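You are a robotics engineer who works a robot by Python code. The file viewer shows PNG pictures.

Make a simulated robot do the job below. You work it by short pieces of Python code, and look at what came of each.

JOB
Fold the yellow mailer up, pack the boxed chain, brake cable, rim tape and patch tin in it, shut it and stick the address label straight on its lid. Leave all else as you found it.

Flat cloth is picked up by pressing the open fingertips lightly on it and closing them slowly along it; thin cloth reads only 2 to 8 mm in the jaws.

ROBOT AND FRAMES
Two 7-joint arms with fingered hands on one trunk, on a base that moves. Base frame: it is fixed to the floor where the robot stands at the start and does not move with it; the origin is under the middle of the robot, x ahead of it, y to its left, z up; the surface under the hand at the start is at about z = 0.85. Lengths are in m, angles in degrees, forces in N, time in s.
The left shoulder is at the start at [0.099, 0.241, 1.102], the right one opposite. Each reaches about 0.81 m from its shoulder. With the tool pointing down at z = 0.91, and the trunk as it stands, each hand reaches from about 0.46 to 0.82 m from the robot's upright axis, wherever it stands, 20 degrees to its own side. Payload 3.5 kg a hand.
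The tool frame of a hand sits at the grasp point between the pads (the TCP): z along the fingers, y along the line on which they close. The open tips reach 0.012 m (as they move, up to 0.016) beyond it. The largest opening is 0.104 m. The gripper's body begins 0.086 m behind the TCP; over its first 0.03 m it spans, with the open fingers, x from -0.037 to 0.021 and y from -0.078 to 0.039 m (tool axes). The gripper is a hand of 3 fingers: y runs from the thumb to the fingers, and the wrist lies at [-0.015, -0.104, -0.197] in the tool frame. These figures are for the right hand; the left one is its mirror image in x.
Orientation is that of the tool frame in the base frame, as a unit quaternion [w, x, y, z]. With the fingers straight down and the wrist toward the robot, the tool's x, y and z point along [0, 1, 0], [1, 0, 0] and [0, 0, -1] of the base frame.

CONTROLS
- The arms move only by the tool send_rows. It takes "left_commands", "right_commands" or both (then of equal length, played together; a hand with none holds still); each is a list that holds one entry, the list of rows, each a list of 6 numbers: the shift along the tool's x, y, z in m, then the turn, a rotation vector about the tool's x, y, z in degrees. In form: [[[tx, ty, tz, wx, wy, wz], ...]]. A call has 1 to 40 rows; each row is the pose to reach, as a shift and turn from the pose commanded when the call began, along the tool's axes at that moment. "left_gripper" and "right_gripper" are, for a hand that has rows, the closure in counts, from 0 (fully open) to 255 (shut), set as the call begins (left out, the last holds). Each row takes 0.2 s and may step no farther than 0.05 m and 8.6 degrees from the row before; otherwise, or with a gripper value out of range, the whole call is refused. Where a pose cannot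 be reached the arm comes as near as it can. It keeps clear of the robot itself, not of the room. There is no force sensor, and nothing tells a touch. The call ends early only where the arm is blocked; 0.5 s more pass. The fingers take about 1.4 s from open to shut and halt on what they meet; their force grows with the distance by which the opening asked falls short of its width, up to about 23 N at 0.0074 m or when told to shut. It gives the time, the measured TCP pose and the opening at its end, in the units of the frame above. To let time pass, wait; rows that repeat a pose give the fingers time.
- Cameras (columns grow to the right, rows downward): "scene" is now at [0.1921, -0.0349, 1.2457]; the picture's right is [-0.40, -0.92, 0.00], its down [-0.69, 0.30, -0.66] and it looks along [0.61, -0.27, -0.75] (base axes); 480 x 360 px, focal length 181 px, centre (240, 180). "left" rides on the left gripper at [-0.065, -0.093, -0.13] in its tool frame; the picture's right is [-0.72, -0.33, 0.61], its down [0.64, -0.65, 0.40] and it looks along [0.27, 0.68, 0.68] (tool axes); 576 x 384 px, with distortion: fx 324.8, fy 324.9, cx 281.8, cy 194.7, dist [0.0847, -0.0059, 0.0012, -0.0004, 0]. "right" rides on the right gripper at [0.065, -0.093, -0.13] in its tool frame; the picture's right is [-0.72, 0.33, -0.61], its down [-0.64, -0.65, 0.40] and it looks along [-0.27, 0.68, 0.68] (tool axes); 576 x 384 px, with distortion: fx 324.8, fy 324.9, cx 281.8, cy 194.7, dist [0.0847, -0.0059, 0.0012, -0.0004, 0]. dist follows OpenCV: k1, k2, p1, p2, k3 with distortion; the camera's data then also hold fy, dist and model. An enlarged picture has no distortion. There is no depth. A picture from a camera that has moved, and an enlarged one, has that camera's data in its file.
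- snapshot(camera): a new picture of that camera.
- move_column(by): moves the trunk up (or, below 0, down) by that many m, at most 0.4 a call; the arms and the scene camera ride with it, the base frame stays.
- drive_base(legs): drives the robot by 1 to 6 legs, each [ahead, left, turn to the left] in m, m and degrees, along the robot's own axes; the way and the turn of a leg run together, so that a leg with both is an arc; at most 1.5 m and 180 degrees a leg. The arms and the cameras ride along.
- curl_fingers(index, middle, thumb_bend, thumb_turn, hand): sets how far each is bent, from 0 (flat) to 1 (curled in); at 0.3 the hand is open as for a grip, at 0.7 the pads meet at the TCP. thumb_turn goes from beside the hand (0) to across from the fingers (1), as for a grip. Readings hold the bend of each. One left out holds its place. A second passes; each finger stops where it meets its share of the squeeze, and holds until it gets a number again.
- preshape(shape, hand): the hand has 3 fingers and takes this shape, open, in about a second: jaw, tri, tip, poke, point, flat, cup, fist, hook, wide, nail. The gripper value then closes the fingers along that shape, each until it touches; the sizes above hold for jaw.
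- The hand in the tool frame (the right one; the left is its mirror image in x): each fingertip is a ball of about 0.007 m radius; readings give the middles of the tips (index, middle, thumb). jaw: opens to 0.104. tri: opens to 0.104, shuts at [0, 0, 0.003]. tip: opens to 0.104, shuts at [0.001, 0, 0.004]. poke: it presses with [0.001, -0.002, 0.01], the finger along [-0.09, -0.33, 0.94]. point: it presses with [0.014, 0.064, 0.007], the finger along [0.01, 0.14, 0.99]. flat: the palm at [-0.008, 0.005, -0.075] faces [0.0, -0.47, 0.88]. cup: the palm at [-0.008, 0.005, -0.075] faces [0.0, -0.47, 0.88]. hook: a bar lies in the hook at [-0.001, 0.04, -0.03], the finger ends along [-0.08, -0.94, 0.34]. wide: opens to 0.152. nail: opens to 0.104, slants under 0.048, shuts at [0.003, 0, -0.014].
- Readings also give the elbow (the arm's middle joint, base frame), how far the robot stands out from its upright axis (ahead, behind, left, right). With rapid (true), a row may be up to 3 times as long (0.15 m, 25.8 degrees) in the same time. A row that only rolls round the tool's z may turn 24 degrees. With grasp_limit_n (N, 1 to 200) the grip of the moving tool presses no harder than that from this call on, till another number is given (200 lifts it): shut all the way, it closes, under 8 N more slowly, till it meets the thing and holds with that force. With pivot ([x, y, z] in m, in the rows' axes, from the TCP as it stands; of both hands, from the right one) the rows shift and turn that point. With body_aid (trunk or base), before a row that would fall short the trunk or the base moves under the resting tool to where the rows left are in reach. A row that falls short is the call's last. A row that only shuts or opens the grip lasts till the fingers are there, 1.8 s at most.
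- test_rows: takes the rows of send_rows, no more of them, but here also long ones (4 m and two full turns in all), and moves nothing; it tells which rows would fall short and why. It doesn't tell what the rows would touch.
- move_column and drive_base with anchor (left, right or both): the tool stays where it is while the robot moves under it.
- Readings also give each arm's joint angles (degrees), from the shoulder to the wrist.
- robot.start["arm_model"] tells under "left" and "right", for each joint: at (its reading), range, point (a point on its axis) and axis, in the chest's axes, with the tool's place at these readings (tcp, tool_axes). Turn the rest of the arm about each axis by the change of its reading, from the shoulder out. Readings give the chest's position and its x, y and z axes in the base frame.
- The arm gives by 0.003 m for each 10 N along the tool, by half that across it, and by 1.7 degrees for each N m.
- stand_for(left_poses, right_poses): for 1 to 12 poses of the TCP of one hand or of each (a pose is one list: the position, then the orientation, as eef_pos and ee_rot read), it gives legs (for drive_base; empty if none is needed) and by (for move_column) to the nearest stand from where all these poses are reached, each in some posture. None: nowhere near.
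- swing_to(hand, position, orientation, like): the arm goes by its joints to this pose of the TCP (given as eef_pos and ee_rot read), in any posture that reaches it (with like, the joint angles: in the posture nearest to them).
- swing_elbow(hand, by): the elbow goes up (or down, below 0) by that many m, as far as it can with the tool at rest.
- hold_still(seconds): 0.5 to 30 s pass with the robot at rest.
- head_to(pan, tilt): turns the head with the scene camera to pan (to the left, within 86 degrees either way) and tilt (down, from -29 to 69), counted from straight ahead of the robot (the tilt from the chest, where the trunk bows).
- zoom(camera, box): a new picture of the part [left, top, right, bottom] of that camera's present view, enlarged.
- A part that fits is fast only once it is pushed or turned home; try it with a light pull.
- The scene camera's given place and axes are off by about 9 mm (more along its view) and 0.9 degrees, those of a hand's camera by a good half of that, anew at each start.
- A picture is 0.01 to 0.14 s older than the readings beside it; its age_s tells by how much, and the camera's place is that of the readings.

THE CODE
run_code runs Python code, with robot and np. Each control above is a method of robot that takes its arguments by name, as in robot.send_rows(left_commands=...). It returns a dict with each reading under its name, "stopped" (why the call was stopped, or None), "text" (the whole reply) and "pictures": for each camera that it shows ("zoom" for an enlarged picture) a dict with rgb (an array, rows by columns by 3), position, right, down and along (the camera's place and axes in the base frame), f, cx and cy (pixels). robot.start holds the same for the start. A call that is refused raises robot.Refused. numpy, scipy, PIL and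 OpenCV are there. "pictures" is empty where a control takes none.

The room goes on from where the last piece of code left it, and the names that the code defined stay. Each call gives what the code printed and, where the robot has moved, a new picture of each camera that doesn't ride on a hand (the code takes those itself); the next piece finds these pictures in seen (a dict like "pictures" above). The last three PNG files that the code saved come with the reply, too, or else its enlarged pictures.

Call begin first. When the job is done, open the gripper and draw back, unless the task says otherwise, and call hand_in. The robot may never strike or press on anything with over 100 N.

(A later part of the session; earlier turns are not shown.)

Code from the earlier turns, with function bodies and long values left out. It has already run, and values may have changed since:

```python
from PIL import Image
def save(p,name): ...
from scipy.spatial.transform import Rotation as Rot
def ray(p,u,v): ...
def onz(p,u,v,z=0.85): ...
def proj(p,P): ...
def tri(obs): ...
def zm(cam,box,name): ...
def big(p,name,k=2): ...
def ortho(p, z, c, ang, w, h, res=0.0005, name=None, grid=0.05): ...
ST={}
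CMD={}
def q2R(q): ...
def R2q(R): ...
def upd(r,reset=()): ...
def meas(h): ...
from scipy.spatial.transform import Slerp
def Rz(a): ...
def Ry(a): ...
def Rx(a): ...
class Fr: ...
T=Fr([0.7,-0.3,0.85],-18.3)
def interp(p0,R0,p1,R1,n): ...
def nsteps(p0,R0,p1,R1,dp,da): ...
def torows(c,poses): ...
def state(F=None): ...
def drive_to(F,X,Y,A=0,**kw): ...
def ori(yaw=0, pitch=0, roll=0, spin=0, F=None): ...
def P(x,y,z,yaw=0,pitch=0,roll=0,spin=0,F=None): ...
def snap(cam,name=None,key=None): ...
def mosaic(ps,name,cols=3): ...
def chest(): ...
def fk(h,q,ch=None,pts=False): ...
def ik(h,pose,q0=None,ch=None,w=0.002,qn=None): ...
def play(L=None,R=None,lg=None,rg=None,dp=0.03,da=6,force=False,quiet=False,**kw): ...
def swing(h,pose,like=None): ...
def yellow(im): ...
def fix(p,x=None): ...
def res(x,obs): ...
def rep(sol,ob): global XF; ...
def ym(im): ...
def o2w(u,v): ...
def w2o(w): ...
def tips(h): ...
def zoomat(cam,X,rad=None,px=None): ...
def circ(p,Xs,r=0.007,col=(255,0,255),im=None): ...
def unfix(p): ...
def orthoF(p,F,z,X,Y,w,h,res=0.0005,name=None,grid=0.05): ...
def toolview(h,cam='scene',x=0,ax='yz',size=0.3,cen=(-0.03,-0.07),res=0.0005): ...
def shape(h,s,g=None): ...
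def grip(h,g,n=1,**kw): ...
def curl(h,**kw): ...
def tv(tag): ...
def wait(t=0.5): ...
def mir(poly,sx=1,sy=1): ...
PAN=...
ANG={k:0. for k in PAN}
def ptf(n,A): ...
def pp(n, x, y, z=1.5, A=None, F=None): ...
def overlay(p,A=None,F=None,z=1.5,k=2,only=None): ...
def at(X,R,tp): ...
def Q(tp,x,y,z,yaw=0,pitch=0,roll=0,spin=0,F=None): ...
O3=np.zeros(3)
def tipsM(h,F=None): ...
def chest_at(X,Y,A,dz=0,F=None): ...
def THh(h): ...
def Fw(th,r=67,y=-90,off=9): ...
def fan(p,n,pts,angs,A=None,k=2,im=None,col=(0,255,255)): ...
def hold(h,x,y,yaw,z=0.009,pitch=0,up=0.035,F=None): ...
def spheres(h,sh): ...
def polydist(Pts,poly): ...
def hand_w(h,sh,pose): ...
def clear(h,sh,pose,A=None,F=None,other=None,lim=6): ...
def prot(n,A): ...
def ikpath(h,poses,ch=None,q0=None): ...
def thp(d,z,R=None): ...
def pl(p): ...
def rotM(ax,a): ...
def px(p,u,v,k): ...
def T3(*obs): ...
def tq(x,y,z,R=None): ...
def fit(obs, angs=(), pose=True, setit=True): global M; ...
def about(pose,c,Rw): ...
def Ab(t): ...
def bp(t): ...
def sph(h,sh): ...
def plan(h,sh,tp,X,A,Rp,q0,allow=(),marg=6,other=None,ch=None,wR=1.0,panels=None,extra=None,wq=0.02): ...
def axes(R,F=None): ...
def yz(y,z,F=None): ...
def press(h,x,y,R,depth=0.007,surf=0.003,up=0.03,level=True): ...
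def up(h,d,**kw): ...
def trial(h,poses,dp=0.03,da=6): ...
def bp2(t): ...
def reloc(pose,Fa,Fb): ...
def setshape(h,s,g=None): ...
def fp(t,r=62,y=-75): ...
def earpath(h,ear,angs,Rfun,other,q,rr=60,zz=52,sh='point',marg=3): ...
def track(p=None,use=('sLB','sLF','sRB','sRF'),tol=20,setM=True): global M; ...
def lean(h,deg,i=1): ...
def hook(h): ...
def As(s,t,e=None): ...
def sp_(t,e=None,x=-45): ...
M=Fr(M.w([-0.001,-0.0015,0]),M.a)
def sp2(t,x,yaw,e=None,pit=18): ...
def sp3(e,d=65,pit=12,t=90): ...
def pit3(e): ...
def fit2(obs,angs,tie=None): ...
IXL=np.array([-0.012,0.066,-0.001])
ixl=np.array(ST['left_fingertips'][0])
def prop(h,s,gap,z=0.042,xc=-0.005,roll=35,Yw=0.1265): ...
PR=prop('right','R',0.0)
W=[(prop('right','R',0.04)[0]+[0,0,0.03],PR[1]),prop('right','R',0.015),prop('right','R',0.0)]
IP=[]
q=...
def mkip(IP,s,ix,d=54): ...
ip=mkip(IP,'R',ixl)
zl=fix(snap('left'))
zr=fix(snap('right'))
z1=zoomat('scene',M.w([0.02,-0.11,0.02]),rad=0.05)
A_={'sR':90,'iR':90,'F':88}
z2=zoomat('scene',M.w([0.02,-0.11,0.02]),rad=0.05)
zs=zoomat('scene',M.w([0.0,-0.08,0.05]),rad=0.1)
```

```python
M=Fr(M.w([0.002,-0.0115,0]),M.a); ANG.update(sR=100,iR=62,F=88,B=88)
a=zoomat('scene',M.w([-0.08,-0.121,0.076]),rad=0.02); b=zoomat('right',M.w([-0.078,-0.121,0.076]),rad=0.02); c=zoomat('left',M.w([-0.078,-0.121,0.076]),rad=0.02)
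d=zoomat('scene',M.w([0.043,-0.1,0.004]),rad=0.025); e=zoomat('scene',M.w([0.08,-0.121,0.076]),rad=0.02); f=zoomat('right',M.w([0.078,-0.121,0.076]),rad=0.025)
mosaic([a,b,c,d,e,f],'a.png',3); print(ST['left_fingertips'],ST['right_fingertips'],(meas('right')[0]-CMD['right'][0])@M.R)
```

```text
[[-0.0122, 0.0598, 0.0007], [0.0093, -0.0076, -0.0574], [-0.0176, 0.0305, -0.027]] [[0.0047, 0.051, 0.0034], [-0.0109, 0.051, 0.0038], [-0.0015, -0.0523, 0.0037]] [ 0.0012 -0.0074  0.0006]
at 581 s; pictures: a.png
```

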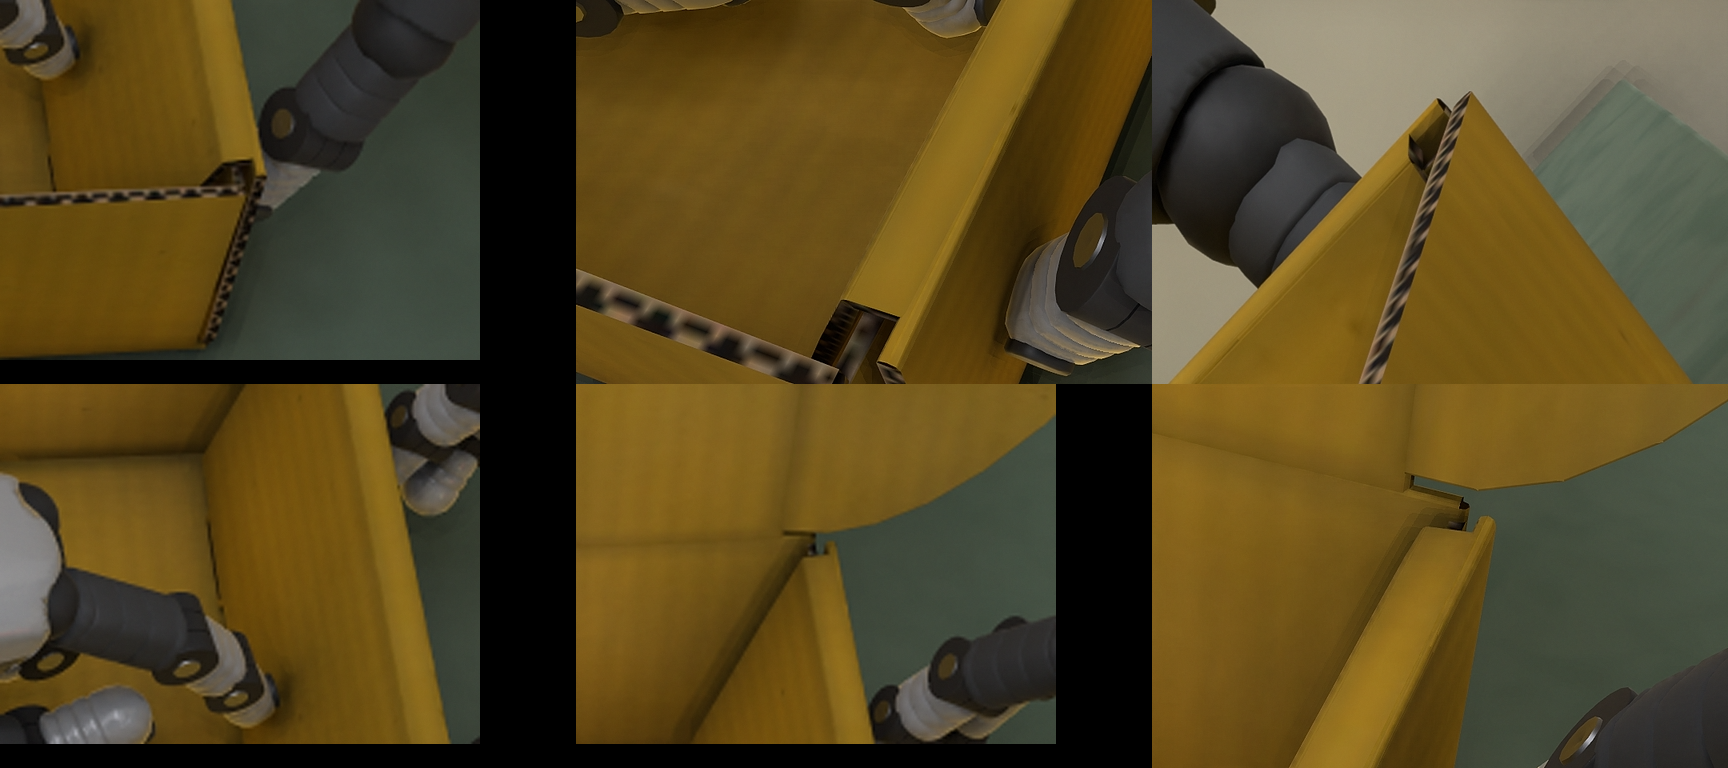

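```python
def nudge(L=None,R=None,F=None,**kw):
    F=F or M; a={}
    if L is not None: a['L']=[(CMD['left'][0]+F.R@np.array(L)/1e3,CMD['left'][1])]
    if R is not None: a['R']=[(CMD['right'][0]+F.R@np.array(R)/1e3,CMD['right'][1])]
    kw.setdefault('dp',0.005); kw.setdefault('quiet',True); play(**a,**kw)
def errs(): return [((meas(h)[0]-CMD[h][0])@M.R*1000).round(1).tolist() for h in('left','right')]
ims=[]
nudge(R=[0,0,-12])
for i in range(2):
    nudge(L=[0,-5,0],R=[0,5,0]); print(errs(),tipsM('left')[0],tipsM('right')[[0,2]].tolist(),ST['left_fingertips'][0])
    ims.append(zoomat('scene',M.w([0.02,-0.115,0.03]),rad=0.06))
mosaic([overlay(i,{'sR':90,'iR':90},only=['base','iR']) for i in ims],'a.png',2)
```

```text
[[0.8, 9.2, 4.3], [1.1, -12.4, 3.2]] [-13.5 -93.2  28.2] [[46.4, -130.5, 34.0], [-58.5, -132.4, 31.6]] [-0.0138, 0.0588, 0.0021]
[[1.5, 8.3, 0.5], [0.7, -12.5, 2.5]] [ -11.  -103.3   26.4] [[44.2, -125.7, 32.8], [-58.4, -125.7, 30.5]] [-0.0132, 0.0638, 0.001]
at 584 s; pictures: scene, a.png
```

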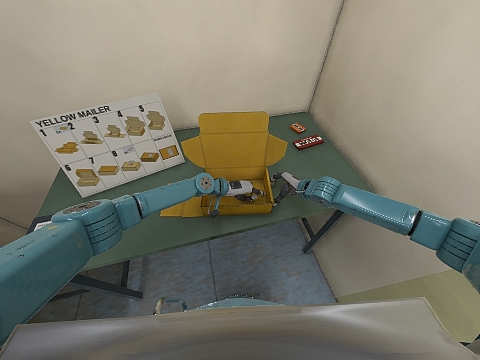

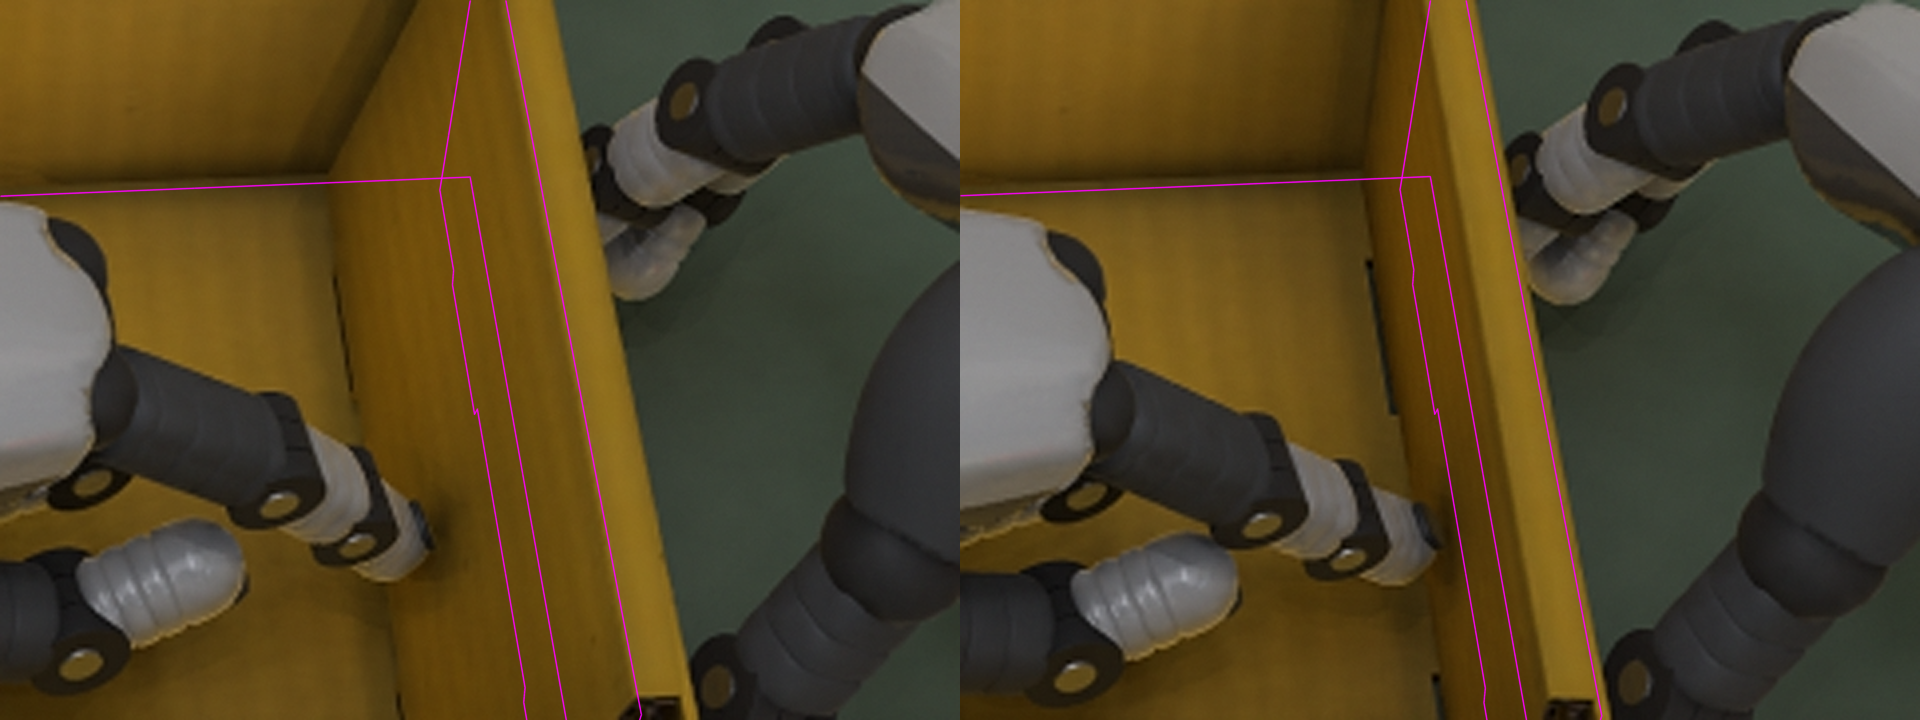

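```python
nudge(L=[0,8,0],R=[0,-12,0]); nudge(L=[0,15,0],R=[0,-8,0]); wait(1)
nudge(L=[0,20,20],R=[0,-20,10],dp=0.01); wait(1)
M=Fr(M.w([0.0,0.008,0]),M.a); ANG.update(oR=90,sR=90,iR=90,eFR=90,eBR=90)
a=zoomat('scene',M.w([0.0,-0.115,0.03]),rad=0.075)
mosaic([overlay(a,only=['base','iR','F','B']),overlay(snap('right'),k=1.6,only=['oR'])],'a.png',2)
```

```text
at 589 s; pictures: scene, a.png
```

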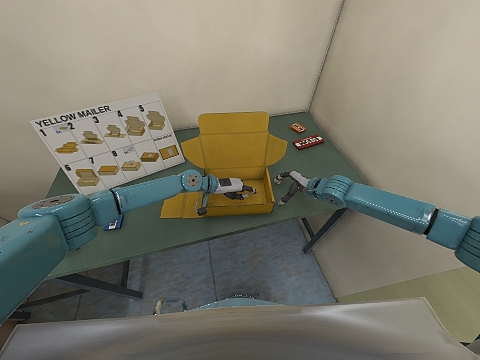

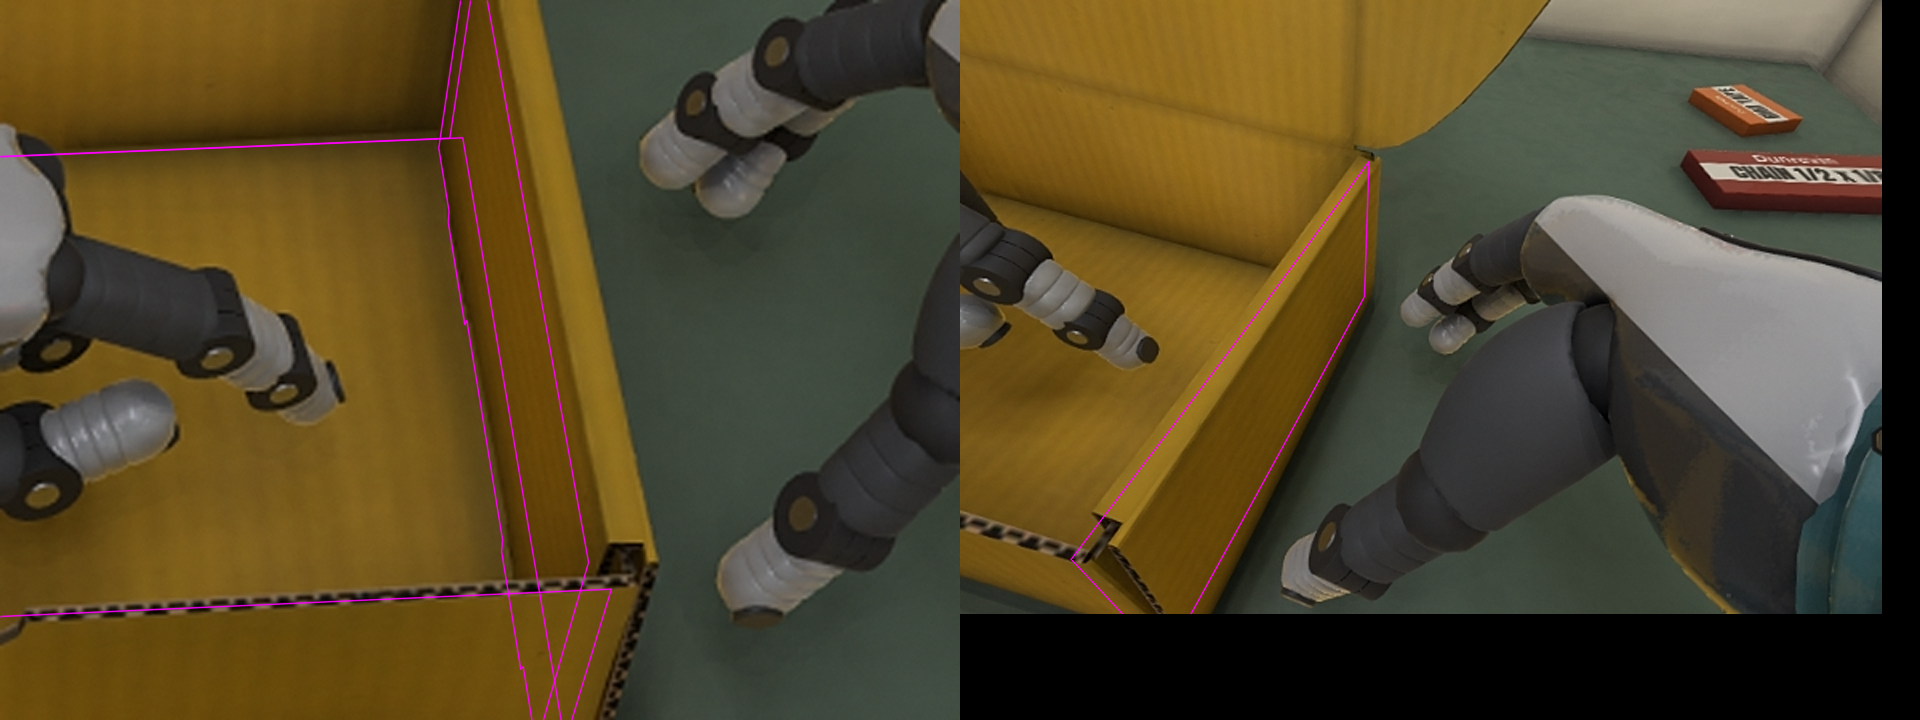

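```python
up('left',0.075); play(L=[Q(O3,-0.09,0.22,0.17,-60,10)],R=[Q(O3,-0.03,-0.24,0.14,50,0)])
zs=zoomat('scene',M.w([0.02,0.03,0.08]),rad=0.2); zl=fix(snap('left'))
mosaic([overlay(zs),overlay(zl,k=1.6,only=['iR','F','B','eFL','eBL'])],'a.png',2)
```

```text
at 592 s; pictures: scene, a.png
```

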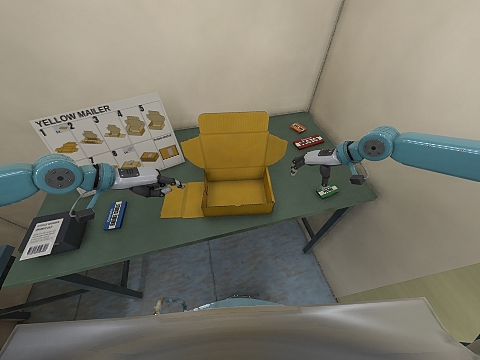

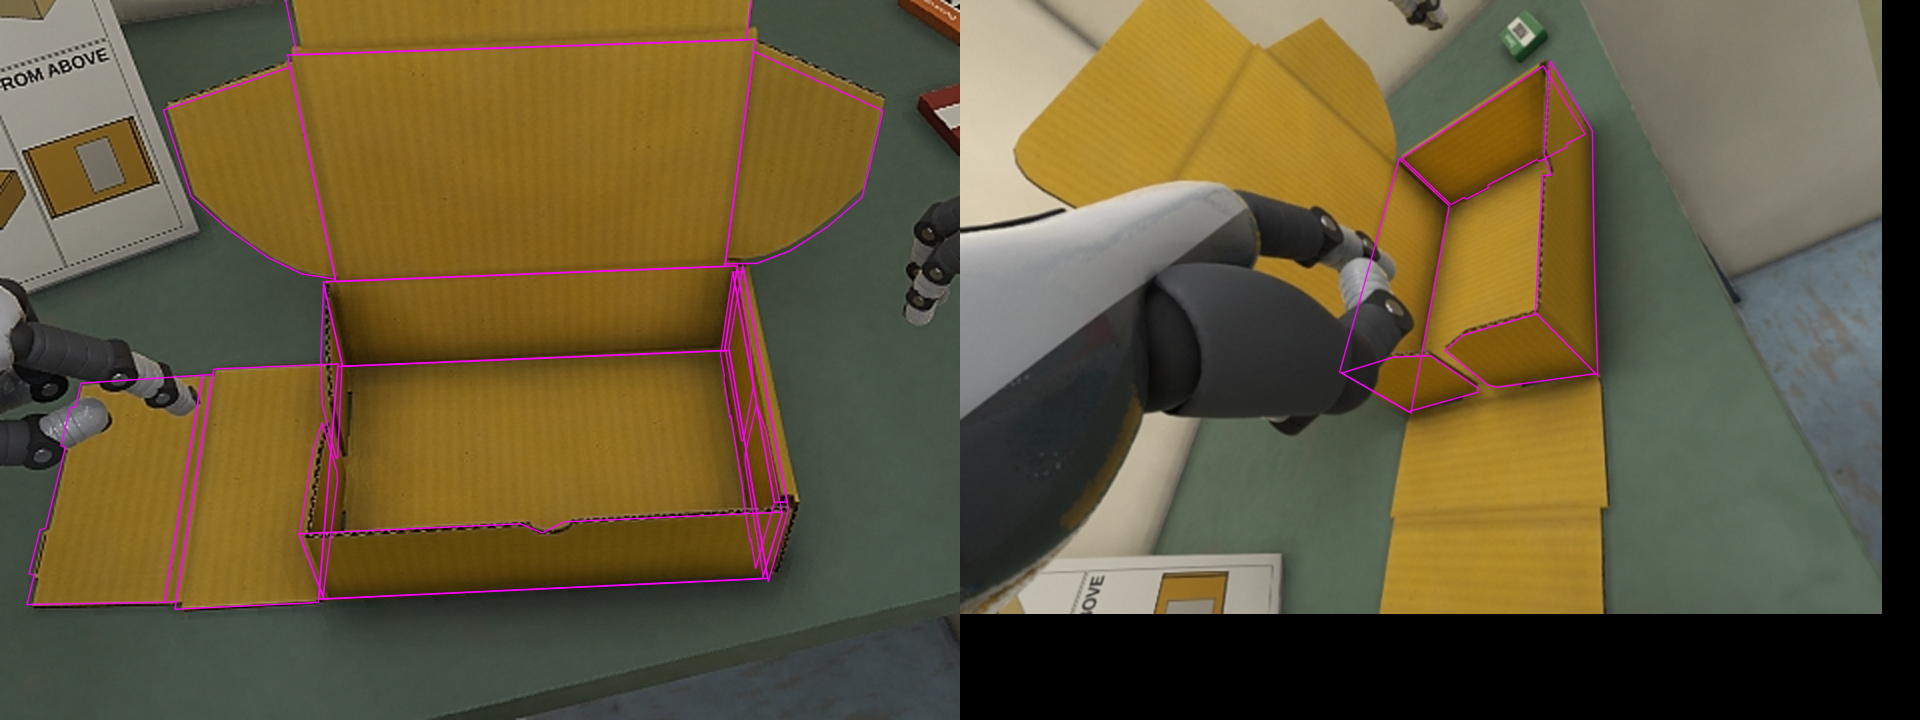

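```python
fit([(zs,35,603,2,'iL',-76,285.5),(zs,181,607,2,'oL',-83,203.5),(zs,215,368,2,'oL',83,203.5),(zs,307,536,2,'F',-158.5,122,1.5),(zs,551,531,2,'F',-147.5,0,1.5),(zs,293,48,2,'lid',317,114.5),(zs,757,29,2,'lid',317,-114.5),(zs,169,104,2,'wL',286,182.5),(zs,884,100,2,'wR',286,-182.5),(zs,727,259,2,'lid',160,-114.5),(zs,797,497,2,'oR',-83,-203.5,0),(zs,326,424,2,'eFL',-141,199,1.5),(zl,1608-960,506,1.6,'oL',-83,203.5),(zl,1392-960,517,1.6,'oL',83,203.5),(zl,1537-960,313,1.6,'F',-158.5,122,1.5),(zl,1258-960,43,1.6,'lid',317,-114.5),(zl,1447-960,350,1.6,'eFL',-141,199,1.5),(zl,1431-960,353,1.6,'eBL',141,199,1.5)],('F','B','lid','wL','wR','oR','eFL','eBL'))
play(L=[Q(O3,-0.07,0.31,0.15,-70,10)]); hook('left')
grip('right',150)
W=[Q(O3,-0.02,-0.123,0.125,88,0),Q(O3,-0.02,-0.123,0.048,88,0)]
for x in trial('right',W): print(clear('right',150,x,other=('th',CMD['left'])),end='')
```

```text
dpose [ 1.7 -3.   0.8] {'F': 87.3, 'B': 87.9, 'lid': -3.0, 'wL': -2.4, 'wR': 17.5, 'oR': 90.3, 'eFL': 91.5, 'eBL': 91.2} res [2.1 0.9 0.4 0.8 0.5 0.6 0.5 0.4 0.7 1.6 3.  1.2 3.5 3.3 4.8 1.2 2.3 0.4]
left hook [[-0.0121, 0.0959, -0.024], [0.0111, 0.1093, -0.0228], [-0.0016, -0.0285, -0.016]] [0.0, 0.0, 0.4, 1.0]
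7 every row is in reach
[][][][][][][]
at 607 s; pictures: scene
```

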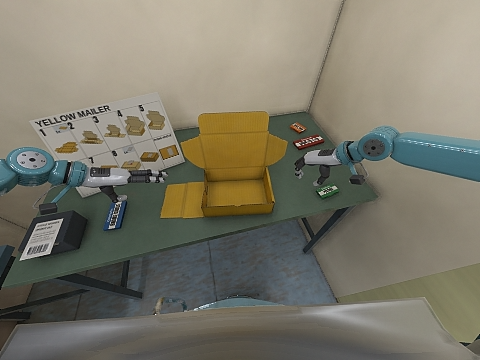

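```python
play(R=W[:1]); play(R=W[1:],dp=0.015); grip('right',255,grasp_limit_n=200); wait(0.5); print(ST['right_finger_gap'],tipsM('right'),errs())
G0=CMD['right']; ce=M.w([0,-0.126,0.0])
G1=about(G0,ce,rotM('x',11)); print(M.l(G1[0]))
play(R=[about(G0,ce,rotM('x',a)) for a in (3,6,9,11)]); wait(0.5)
zs=zoomat('scene',M.w([0.0,0.1,0.06]),rad=0.2); zl=fix(snap('left'))
mosaic([overlay(zs,only=['base','iL','oL']),overlay(zl,k=1.6,only=['iL'])],'a.png',2)
```

```text
0.0057 [[ -28.6 -114.6   43.5]
 [ -11.3 -114.    43.2]
 [ -22.3 -132.3   45.1]] [[0.1, -0.5, -2.2], [-2.0, -0.5, -0.7]]
[-0.02   -0.1322  0.0477]
at 615 s; pictures: scene, a.png
```

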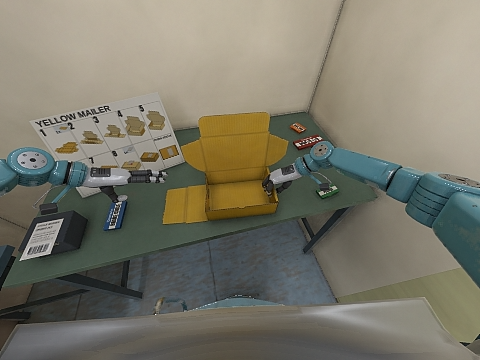

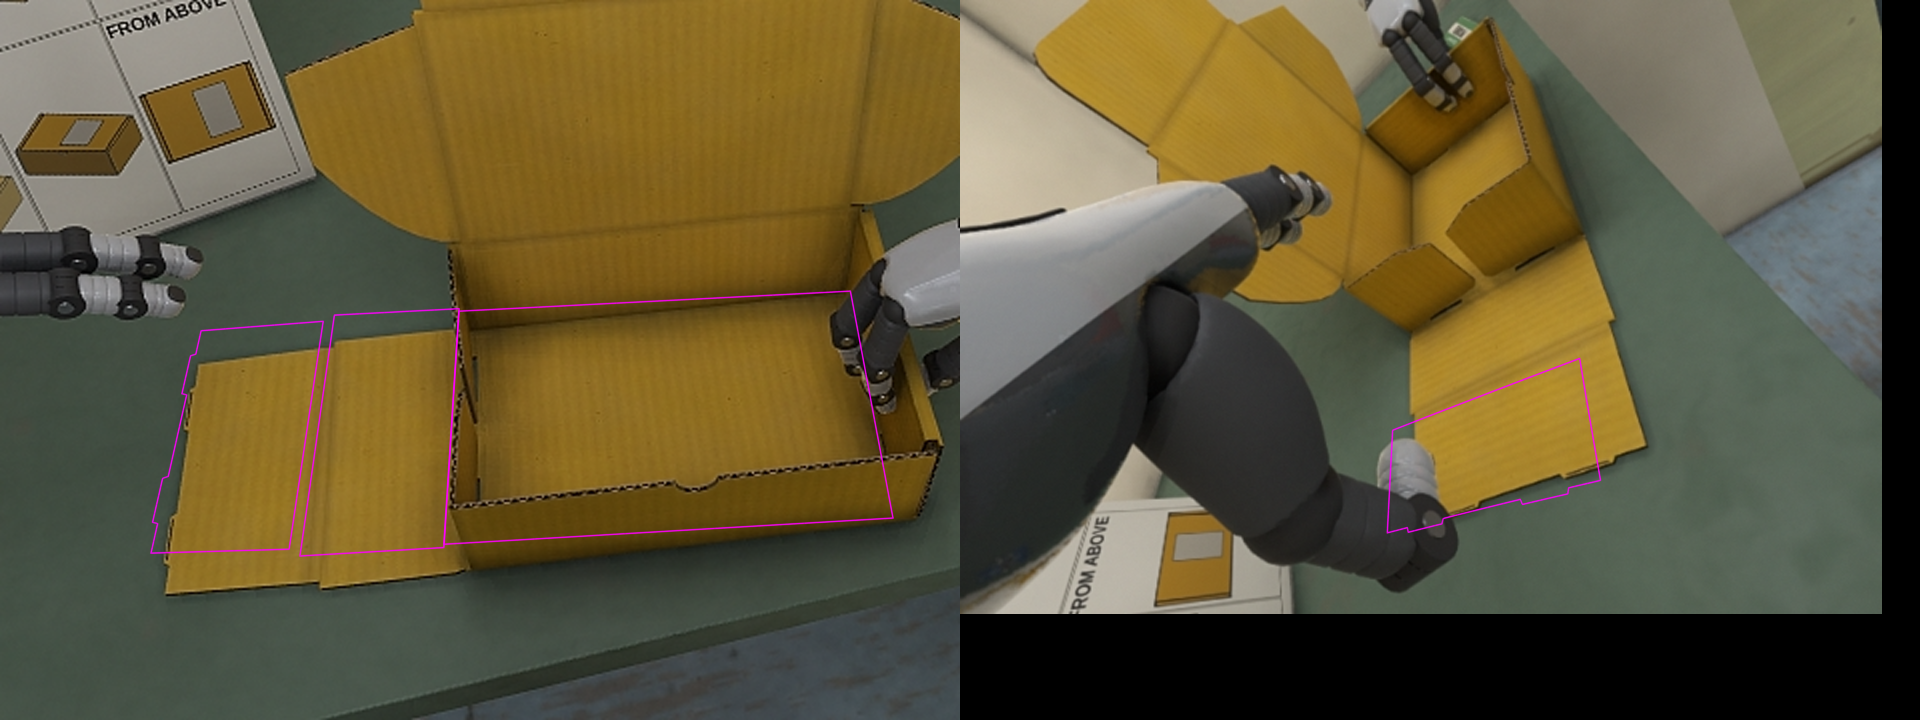

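```python
import inspect
state()
print(ANG)
print(M.__dict__ if hasattr(M,'__dict__') else M)
```

```text
t 614.5 base [-0.5891  0.011 ] -11.8 chest [-0.5725  0.0062  0.4688]
left [-0.1073  0.2069  0.1478] y [ 0.15 -0.97  0.18] z [ 0.03 -0.18 -0.98] gap 0.1111 fingers q [74.8, 71.9, -94.1, 97.1, 129.1, -41.5, -71.5] elb [-0.33  0.49  0.43]
right [-0.1471 -0.2364  0.047 ] y [0.23 0.95 0.19] z [ 0.04  0.18 -0.98] gap 0.0059 jaw q [60.5, 35.5, -80.9, 63.6, 122.5, -53.7, -85.4] elb [-0.42 -0.43  0.33]
{'base': 0.0, 'F': 87.30221532636104, 'B': 87.91761522436362, 'lid': -2.9875874049419813, 'tuck': 0.0, 'eFL': 91.49277264900826, 'eBL': 91.17575621357275, 'wL': -2.4314696171571515, 'oL': 0.0, 'sL': 0.0, 'iL': 0.0, 'eFR': 90, 'eBR': 90, 'wR': 17.495374217354133, 'oR': 90.34774163710654, 'sR': 90, 'iR': 90}
{'o': array([ 0.5695, -0.3732,  0.85  ]), 'a': np.float64(-29.863651870518467), 'R': array([[ 0.8672,  0.4979,  0.    ],
       [-0.4979,  0.8672, -0.    ],
       [-0.    ,  0.    ,  1.    ]])}
at 615 s; pictures: none, as the robot has not moved
```

```python
ps=snap('scene'); pl=snap('left'); pr=snap('right')
zs=zoomat('scene',M.w([0,0.1,0.03]),0.3)
from PIL import Image
def sv(p,name,k=2):
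    im=Image.fromarray(np.asarray(p['rgb']).astype(np.uint8)); im=im.resize((int(im.width*k),int(im.height*k)),Image.LANCZOS); im.save(name); return im
sv(zs,'a.png',2); sv(pl,'b.png',2); sv(pr,'c.png',2)
print(zs['rgb'].shape)
import os
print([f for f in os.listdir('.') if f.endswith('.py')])
```

```text
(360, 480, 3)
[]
at 615 s; pictures: a.png, b.png, c.png
```

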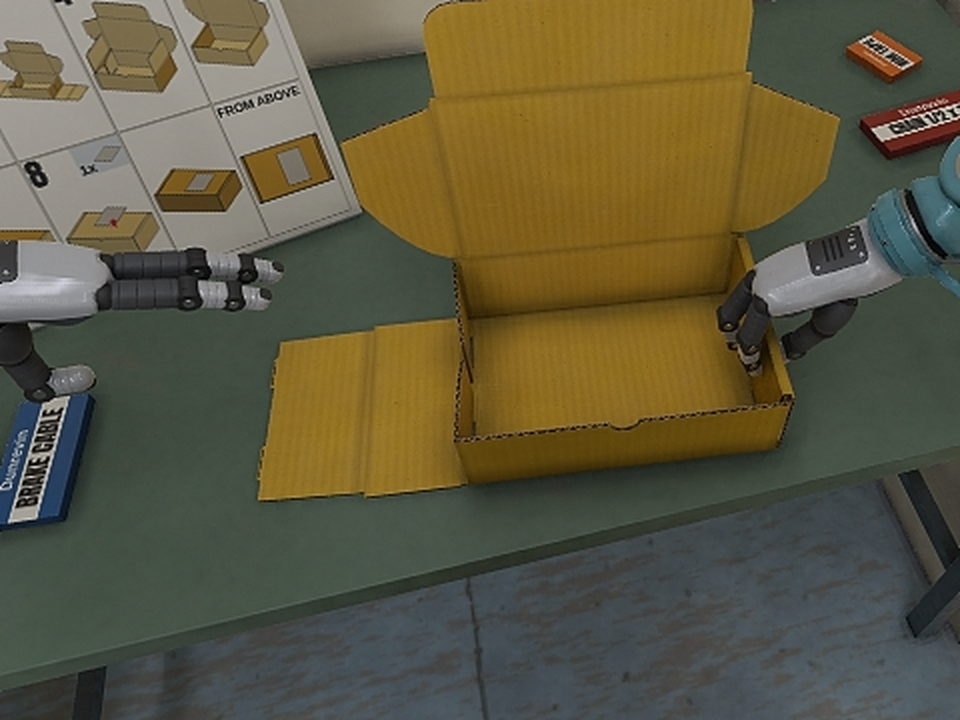

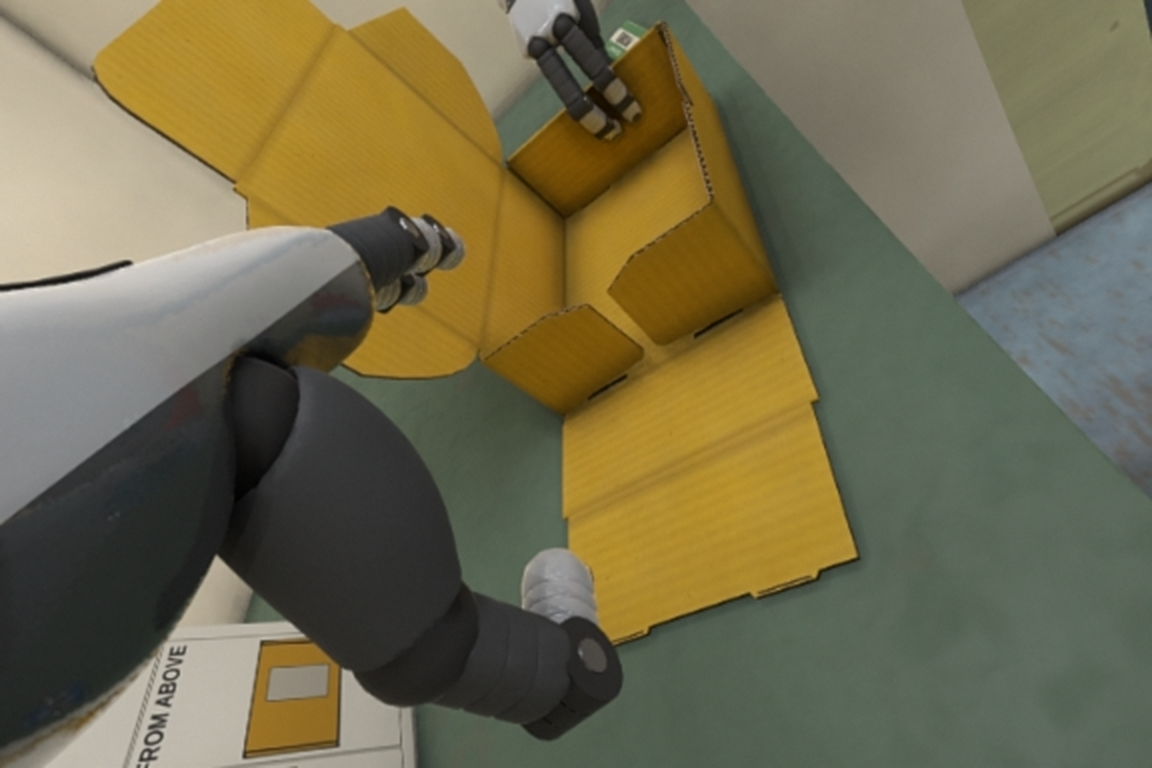

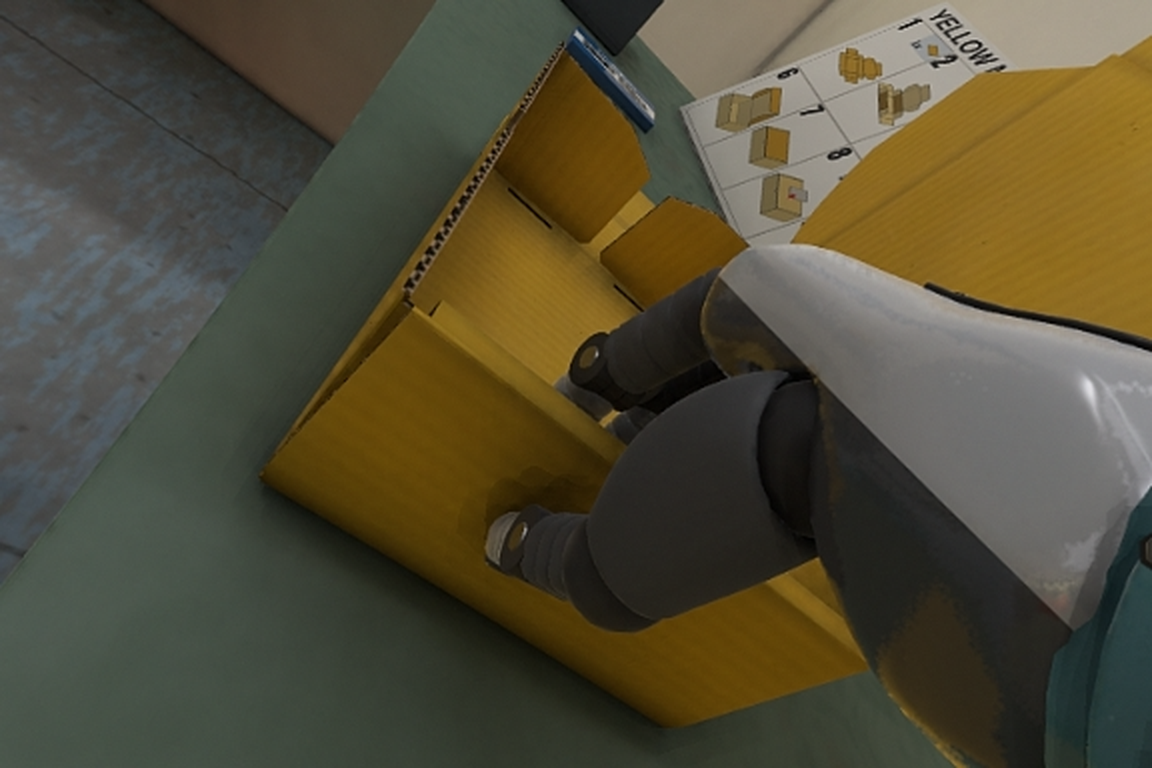

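```python
T3(px(zs,258,501,2),px(pl,858,558,2))
T3(px(zs,365,497,2),px(pl,817,400,2))
T3(px(zs,466,484,2),px(pl,780,294,2))
T3(px(zs,456,440,2),px(pl,711,199,2))
T3(px(zs,375,326,2),px(pl,563,516,2))
T3(px(zs,793,403,2),px(pl,662,24,2),px(pr,405,298,2))
T3(px(zs,781,447,2),px(pr,261,478,2))
print(tipsM('right'))
```

```text
[-98.1 270.9   5.1] [4.2 4.2]
[-98.6 189.3   2.7] [4.5 4.5]
[-93.9 110.9   4.2] [3.9 3.9]
[-95.8 107.6  78.6] [3.4 3.4]
[ 61.3 199.5   7.6] [2.5 2.5]
[ -80.6 -138.6   76.8] [3.  5.7 2.9]
[ -81.2 -141.1    4.5] [1.2 1.2]
[[ -30.  -122.3   45.2]
 [  -9.6 -121.8   45. ]
 [ -21.3 -140.8   43.6]]
at 615 s; pictures: none, as the robot has not moved
```

```python
# unroll about the present grip point, so that the tray isn't dragged
G2=(G1[0]+np.array([0,0,0.0003]),G0[1])
play(R=[G2])
grip('right',120,n=2)
print(tipsM('right'))
up('right',0.07)
state()
ps=snap('scene'); pl=snap('left'); pr=snap('right')
zs=zoomat('scene',M.w([0,0.06,0.03]),0.27)
sv(zs,'a.png',2); sv(pl,'b.png',2); sv(pr,'c.png',2)
```

```text
[[ -25.4  -97.5   45.6]
 [  -8.8  -98.1   46. ]
 [ -22.2 -167.3   46.5]]
t 618.1 base [-0.5891  0.011 ] -11.8 chest [-0.5739  0.0084  0.4682]
left [-0.1073  0.207   0.1476] y [ 0.15 -0.97  0.18] z [ 0.03 -0.18 -0.98] gap 0.1111 fingers q [74.6, 71.8, -94.1, 96.8, 129.3, -41.4, -71.8] elb [-0.33  0.49  0.43]
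right [-0.1474 -0.2359  0.1194] y [0.23 0.97 0.  ] z [ 0.  0. -1.] gap 0.0539 jaw q [76.0, 39.2, -91.8, 78.7, 112.9, -53.0, -62.8] elb [-0.4  -0.45  0.39]
at 618 s; pictures: scene, a.png, b.png, c.png
```

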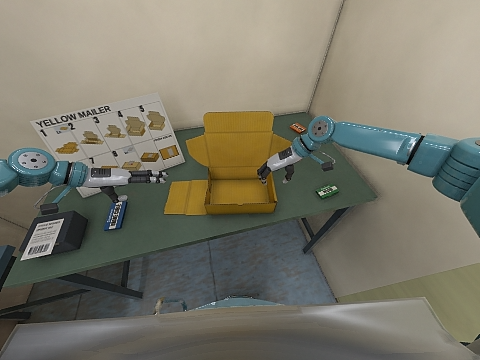

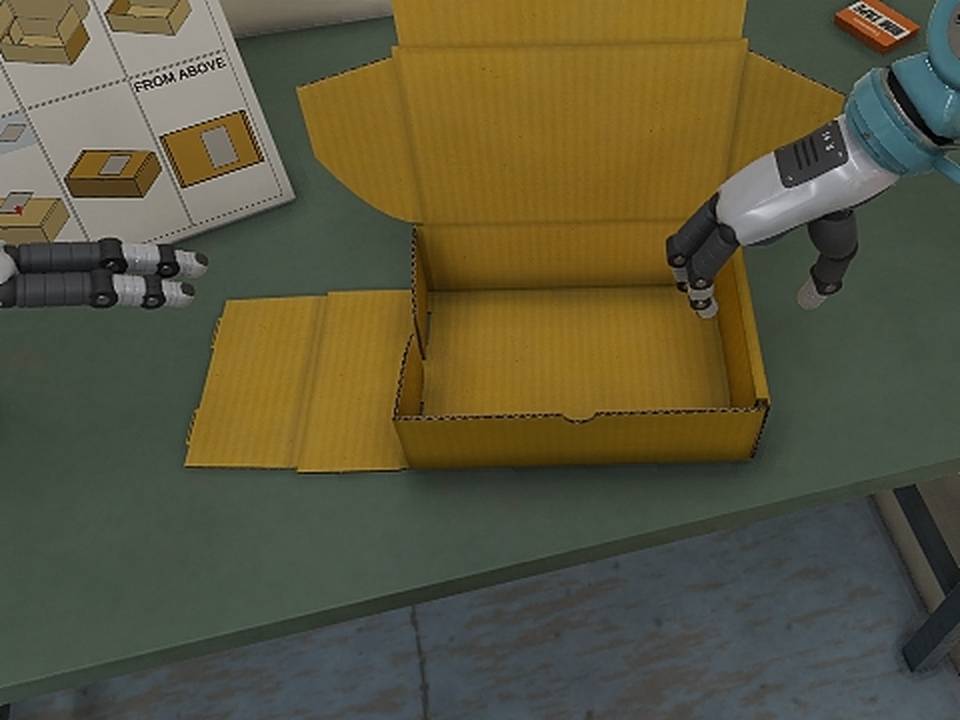

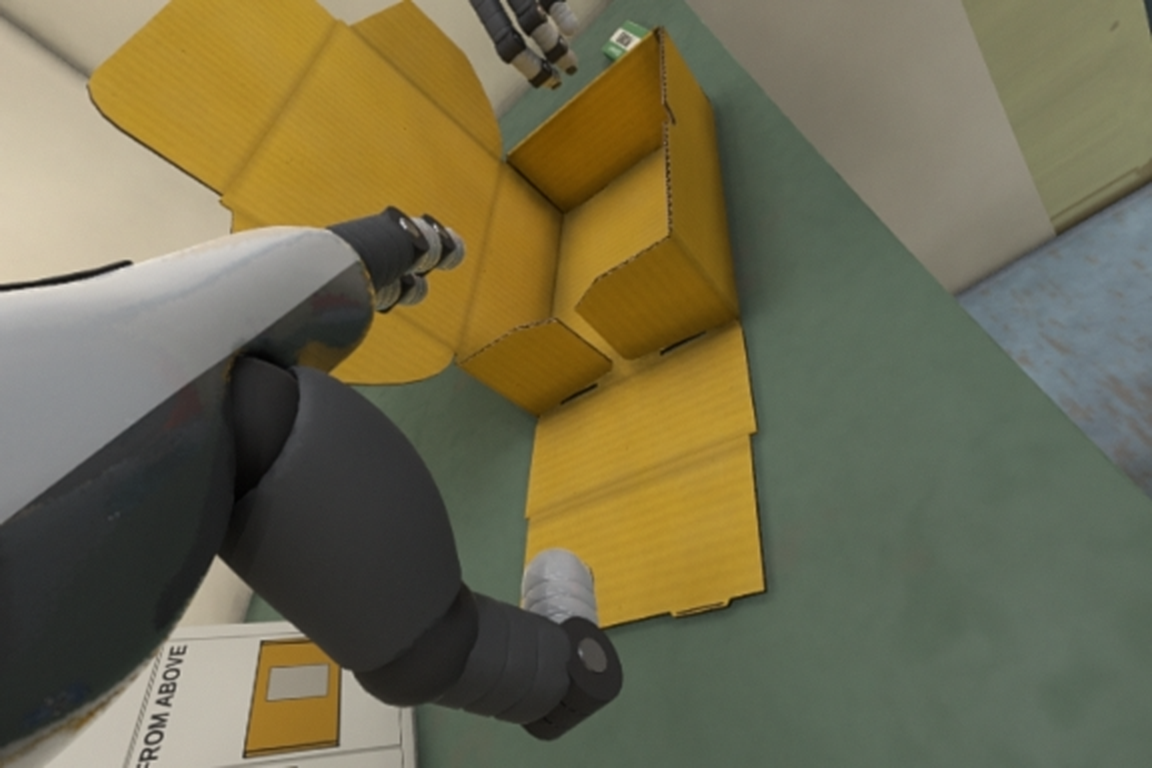

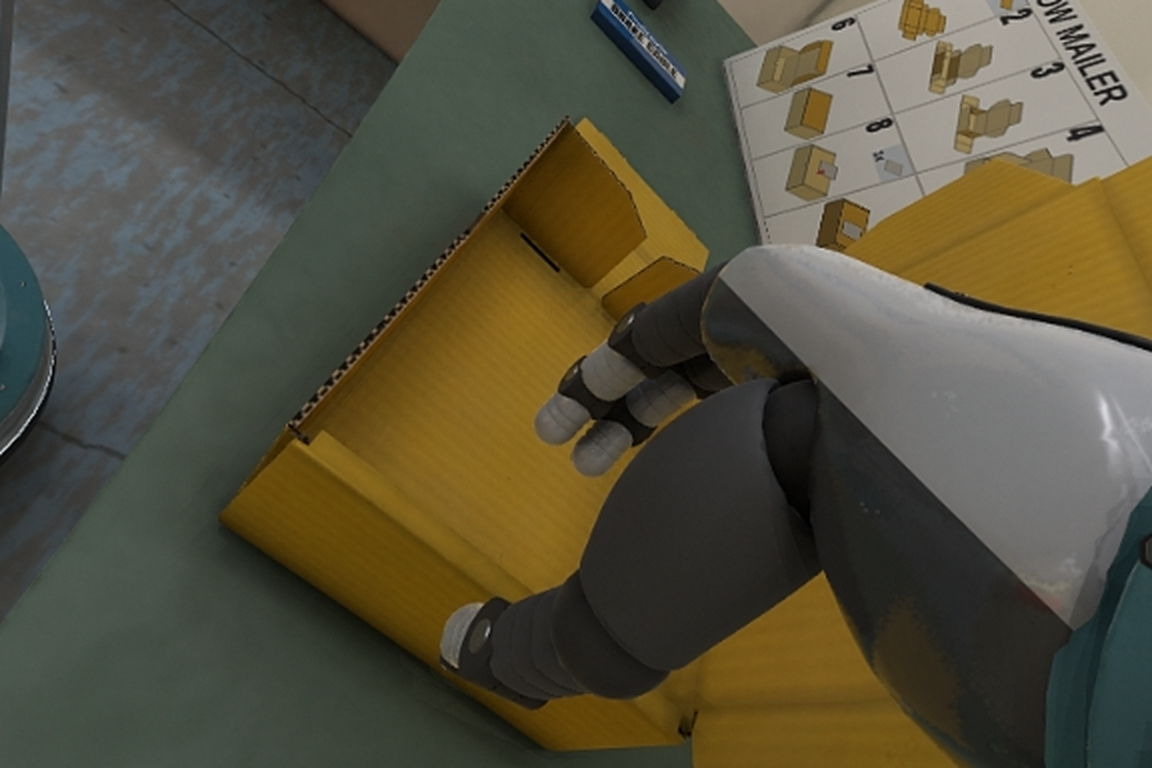

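```python
for k in ['base','F','oL','sL','iL','eFL','eBL','wL','lid','tuck','oR']:
    print(k,PAN[k])
```

```text
base (None, None, None, [(-81, -125), (-81, 125), (81, 125), (81, -125)])
F ('base', (-81, 0), (-1, 0), [(-81, -122), (-81, 122), (-158.5, 122), (-158.5, 11), (-147.5, 0), (-158.5, -11), (-158.5, -122)])
oL ('base', (0, 125), (0, 1), [(-83, 125), (83, 125), (83, 203.5), (-83, 203.5)])
sL ('oL', (0, 203.5), (0, 1), [(-78.5, 203.5), (78.5, 203.5), (78.5, 210), (-78.5, 210)])
iL ('sL', (0, 210), (0, 1), [(-78.5, 210), (78.5, 210), (76, 285.5), (58, 285.5), (57, 288.5), (29, 288.5), (28, 285.5), (-28, 285.5), (-29, 288.5), (-57, 288.5), (-58, 285.5), (-76, 285.5)])
eFL ('F', (0, 122), (0, 1), [(-84, 122), (-84, 195), (-89, 199), (-141, 199), (-153, 175), (-157, 122)])
eBL ('B', (0, 122), (0, 1), [(84, 122), (84, 195), (89, 199), (141, 199), (153, 175), (157, 122)])
wL ('lid', (0, 114.5), (0, 1), [(161, 114.5), (166, 133), (180, 150), (203, 168), (228, 182.5), (286, 182.5), (310, 114.5)])
lid ('B', (159, 0), (1, 0), [(159, -114.5), (159, 114.5), (317, 114.5), (317, -114.5)])
tuck ('lid', (317, 0), (1, 0), [(317, -110), (317, 110), (370, 110), (383, 103), (389, 90), (389, -90), (383, -103), (370, -110)])
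oR ('base', (0, -125), (0, -1), [(-83, -125), (83, -125), (83, -203.5), (-83, -203.5)])
at 618 s; pictures: none, as the robot has not moved
```

```python
T3(px(zs,184,466,2),px(pl,766,591,2))
T3(px(zs,298,473,2),px(pl,756,432,2))
T3(px(zs,407,469,2),px(pl,740,320,2))
T3(px(zs,328,293,2),px(pl,526,516,2))
T3(px(zs,394,418,2),px(pl,670,236,2),px(pr,568,118,2))
T3(px(zs,769,407,2),px(pl,661,28,2),px(pr,290,425,2))
T3(px(zs,754,460,2),px(pr,220,517,2))
```

```text
[-58.3 275.5   7. ] [3.3 3.3]
[-66.2 193.9   3.1] [4.2 4.2]
[-68.8 115.2   4.2] [4. 4.]
[ 93.4 188.5   7.1] [2.7 2.7]
[-70.  112.2  74.8] [2.4 4.4 2.7]
[ -79.6 -132.5   78.5] [3.4 5.5 3.6]
[ -80.5 -134.6    4.3] [2.1 2.1]
at 618 s; pictures: none, as the robot has not moved
```

```python
obs=[(zs,184,466,2,'iL',-76,285.5),(pl,766,591,2,'iL',-76,285.5),(zs,298,473,2,'oL',-83,203.5),(pl,756,432,2,'oL',-83,203.5),
(zs,328,293,2,'oL',83,203.5),(pl,526,516,2,'oL',83,203.5),(zs,227,300,2,'iL',76,285.5),
(zs,394,418,2,'F',-158.5,122),(pl,670,236,2,'F',-158.5,122),(pr,568,118,2,'F',-158.5,122),
(zs,769,407,2,'F',-158.5,-122),(pl,661,28,2,'F',-158.5,-122),(pr,290,425,2,'F',-158.5,-122)]
fit(obs,angs=('F',))
print(T.l(M.o) if hasattr(T,'l') else dir(T), M.a-T.a)
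overlay(zs,k=2).save('a.png'); overlay(pl,k=2).save('b.png'); overlay(pr,k=2).save('c.png')
```

```text
dpose [  5.8 -13.1  -2.7] {'F': 87.9} res [2.6 5.3 2.2 5.7 3.1 1.8 2.9 2.8 3.5 6.1 2.8 6.1 1. ]
[-0.0979 -0.1245  0.    ] -14.308403746223153
Traceback (most recent call last):
  File "code133", line 7, in <module>
    overlay(zs,k=2).save('a.png'); overlay(pl,k=2).save('b.png'); overlay(pr,k=2).save('c.png')
    ^^^^^^^^^^^^^^^^^^^^
AttributeError: 'numpy.ndarray' object has no attribute 'save'. Did you mean: 'ravel'?
at 618 s; pictures: none, as the robot has not moved
```

```python
def sa(a,name):
    Image.fromarray(np.asarray(a).astype(np.uint8)).save(name)
sa(overlay(zs,k=2),'a.png'); sa(overlay(pl,k=2),'b.png'); sa(overlay(pr,k=2),'c.png')
```

```text
at 618 s; pictures: a.png, b.png, c.png
```

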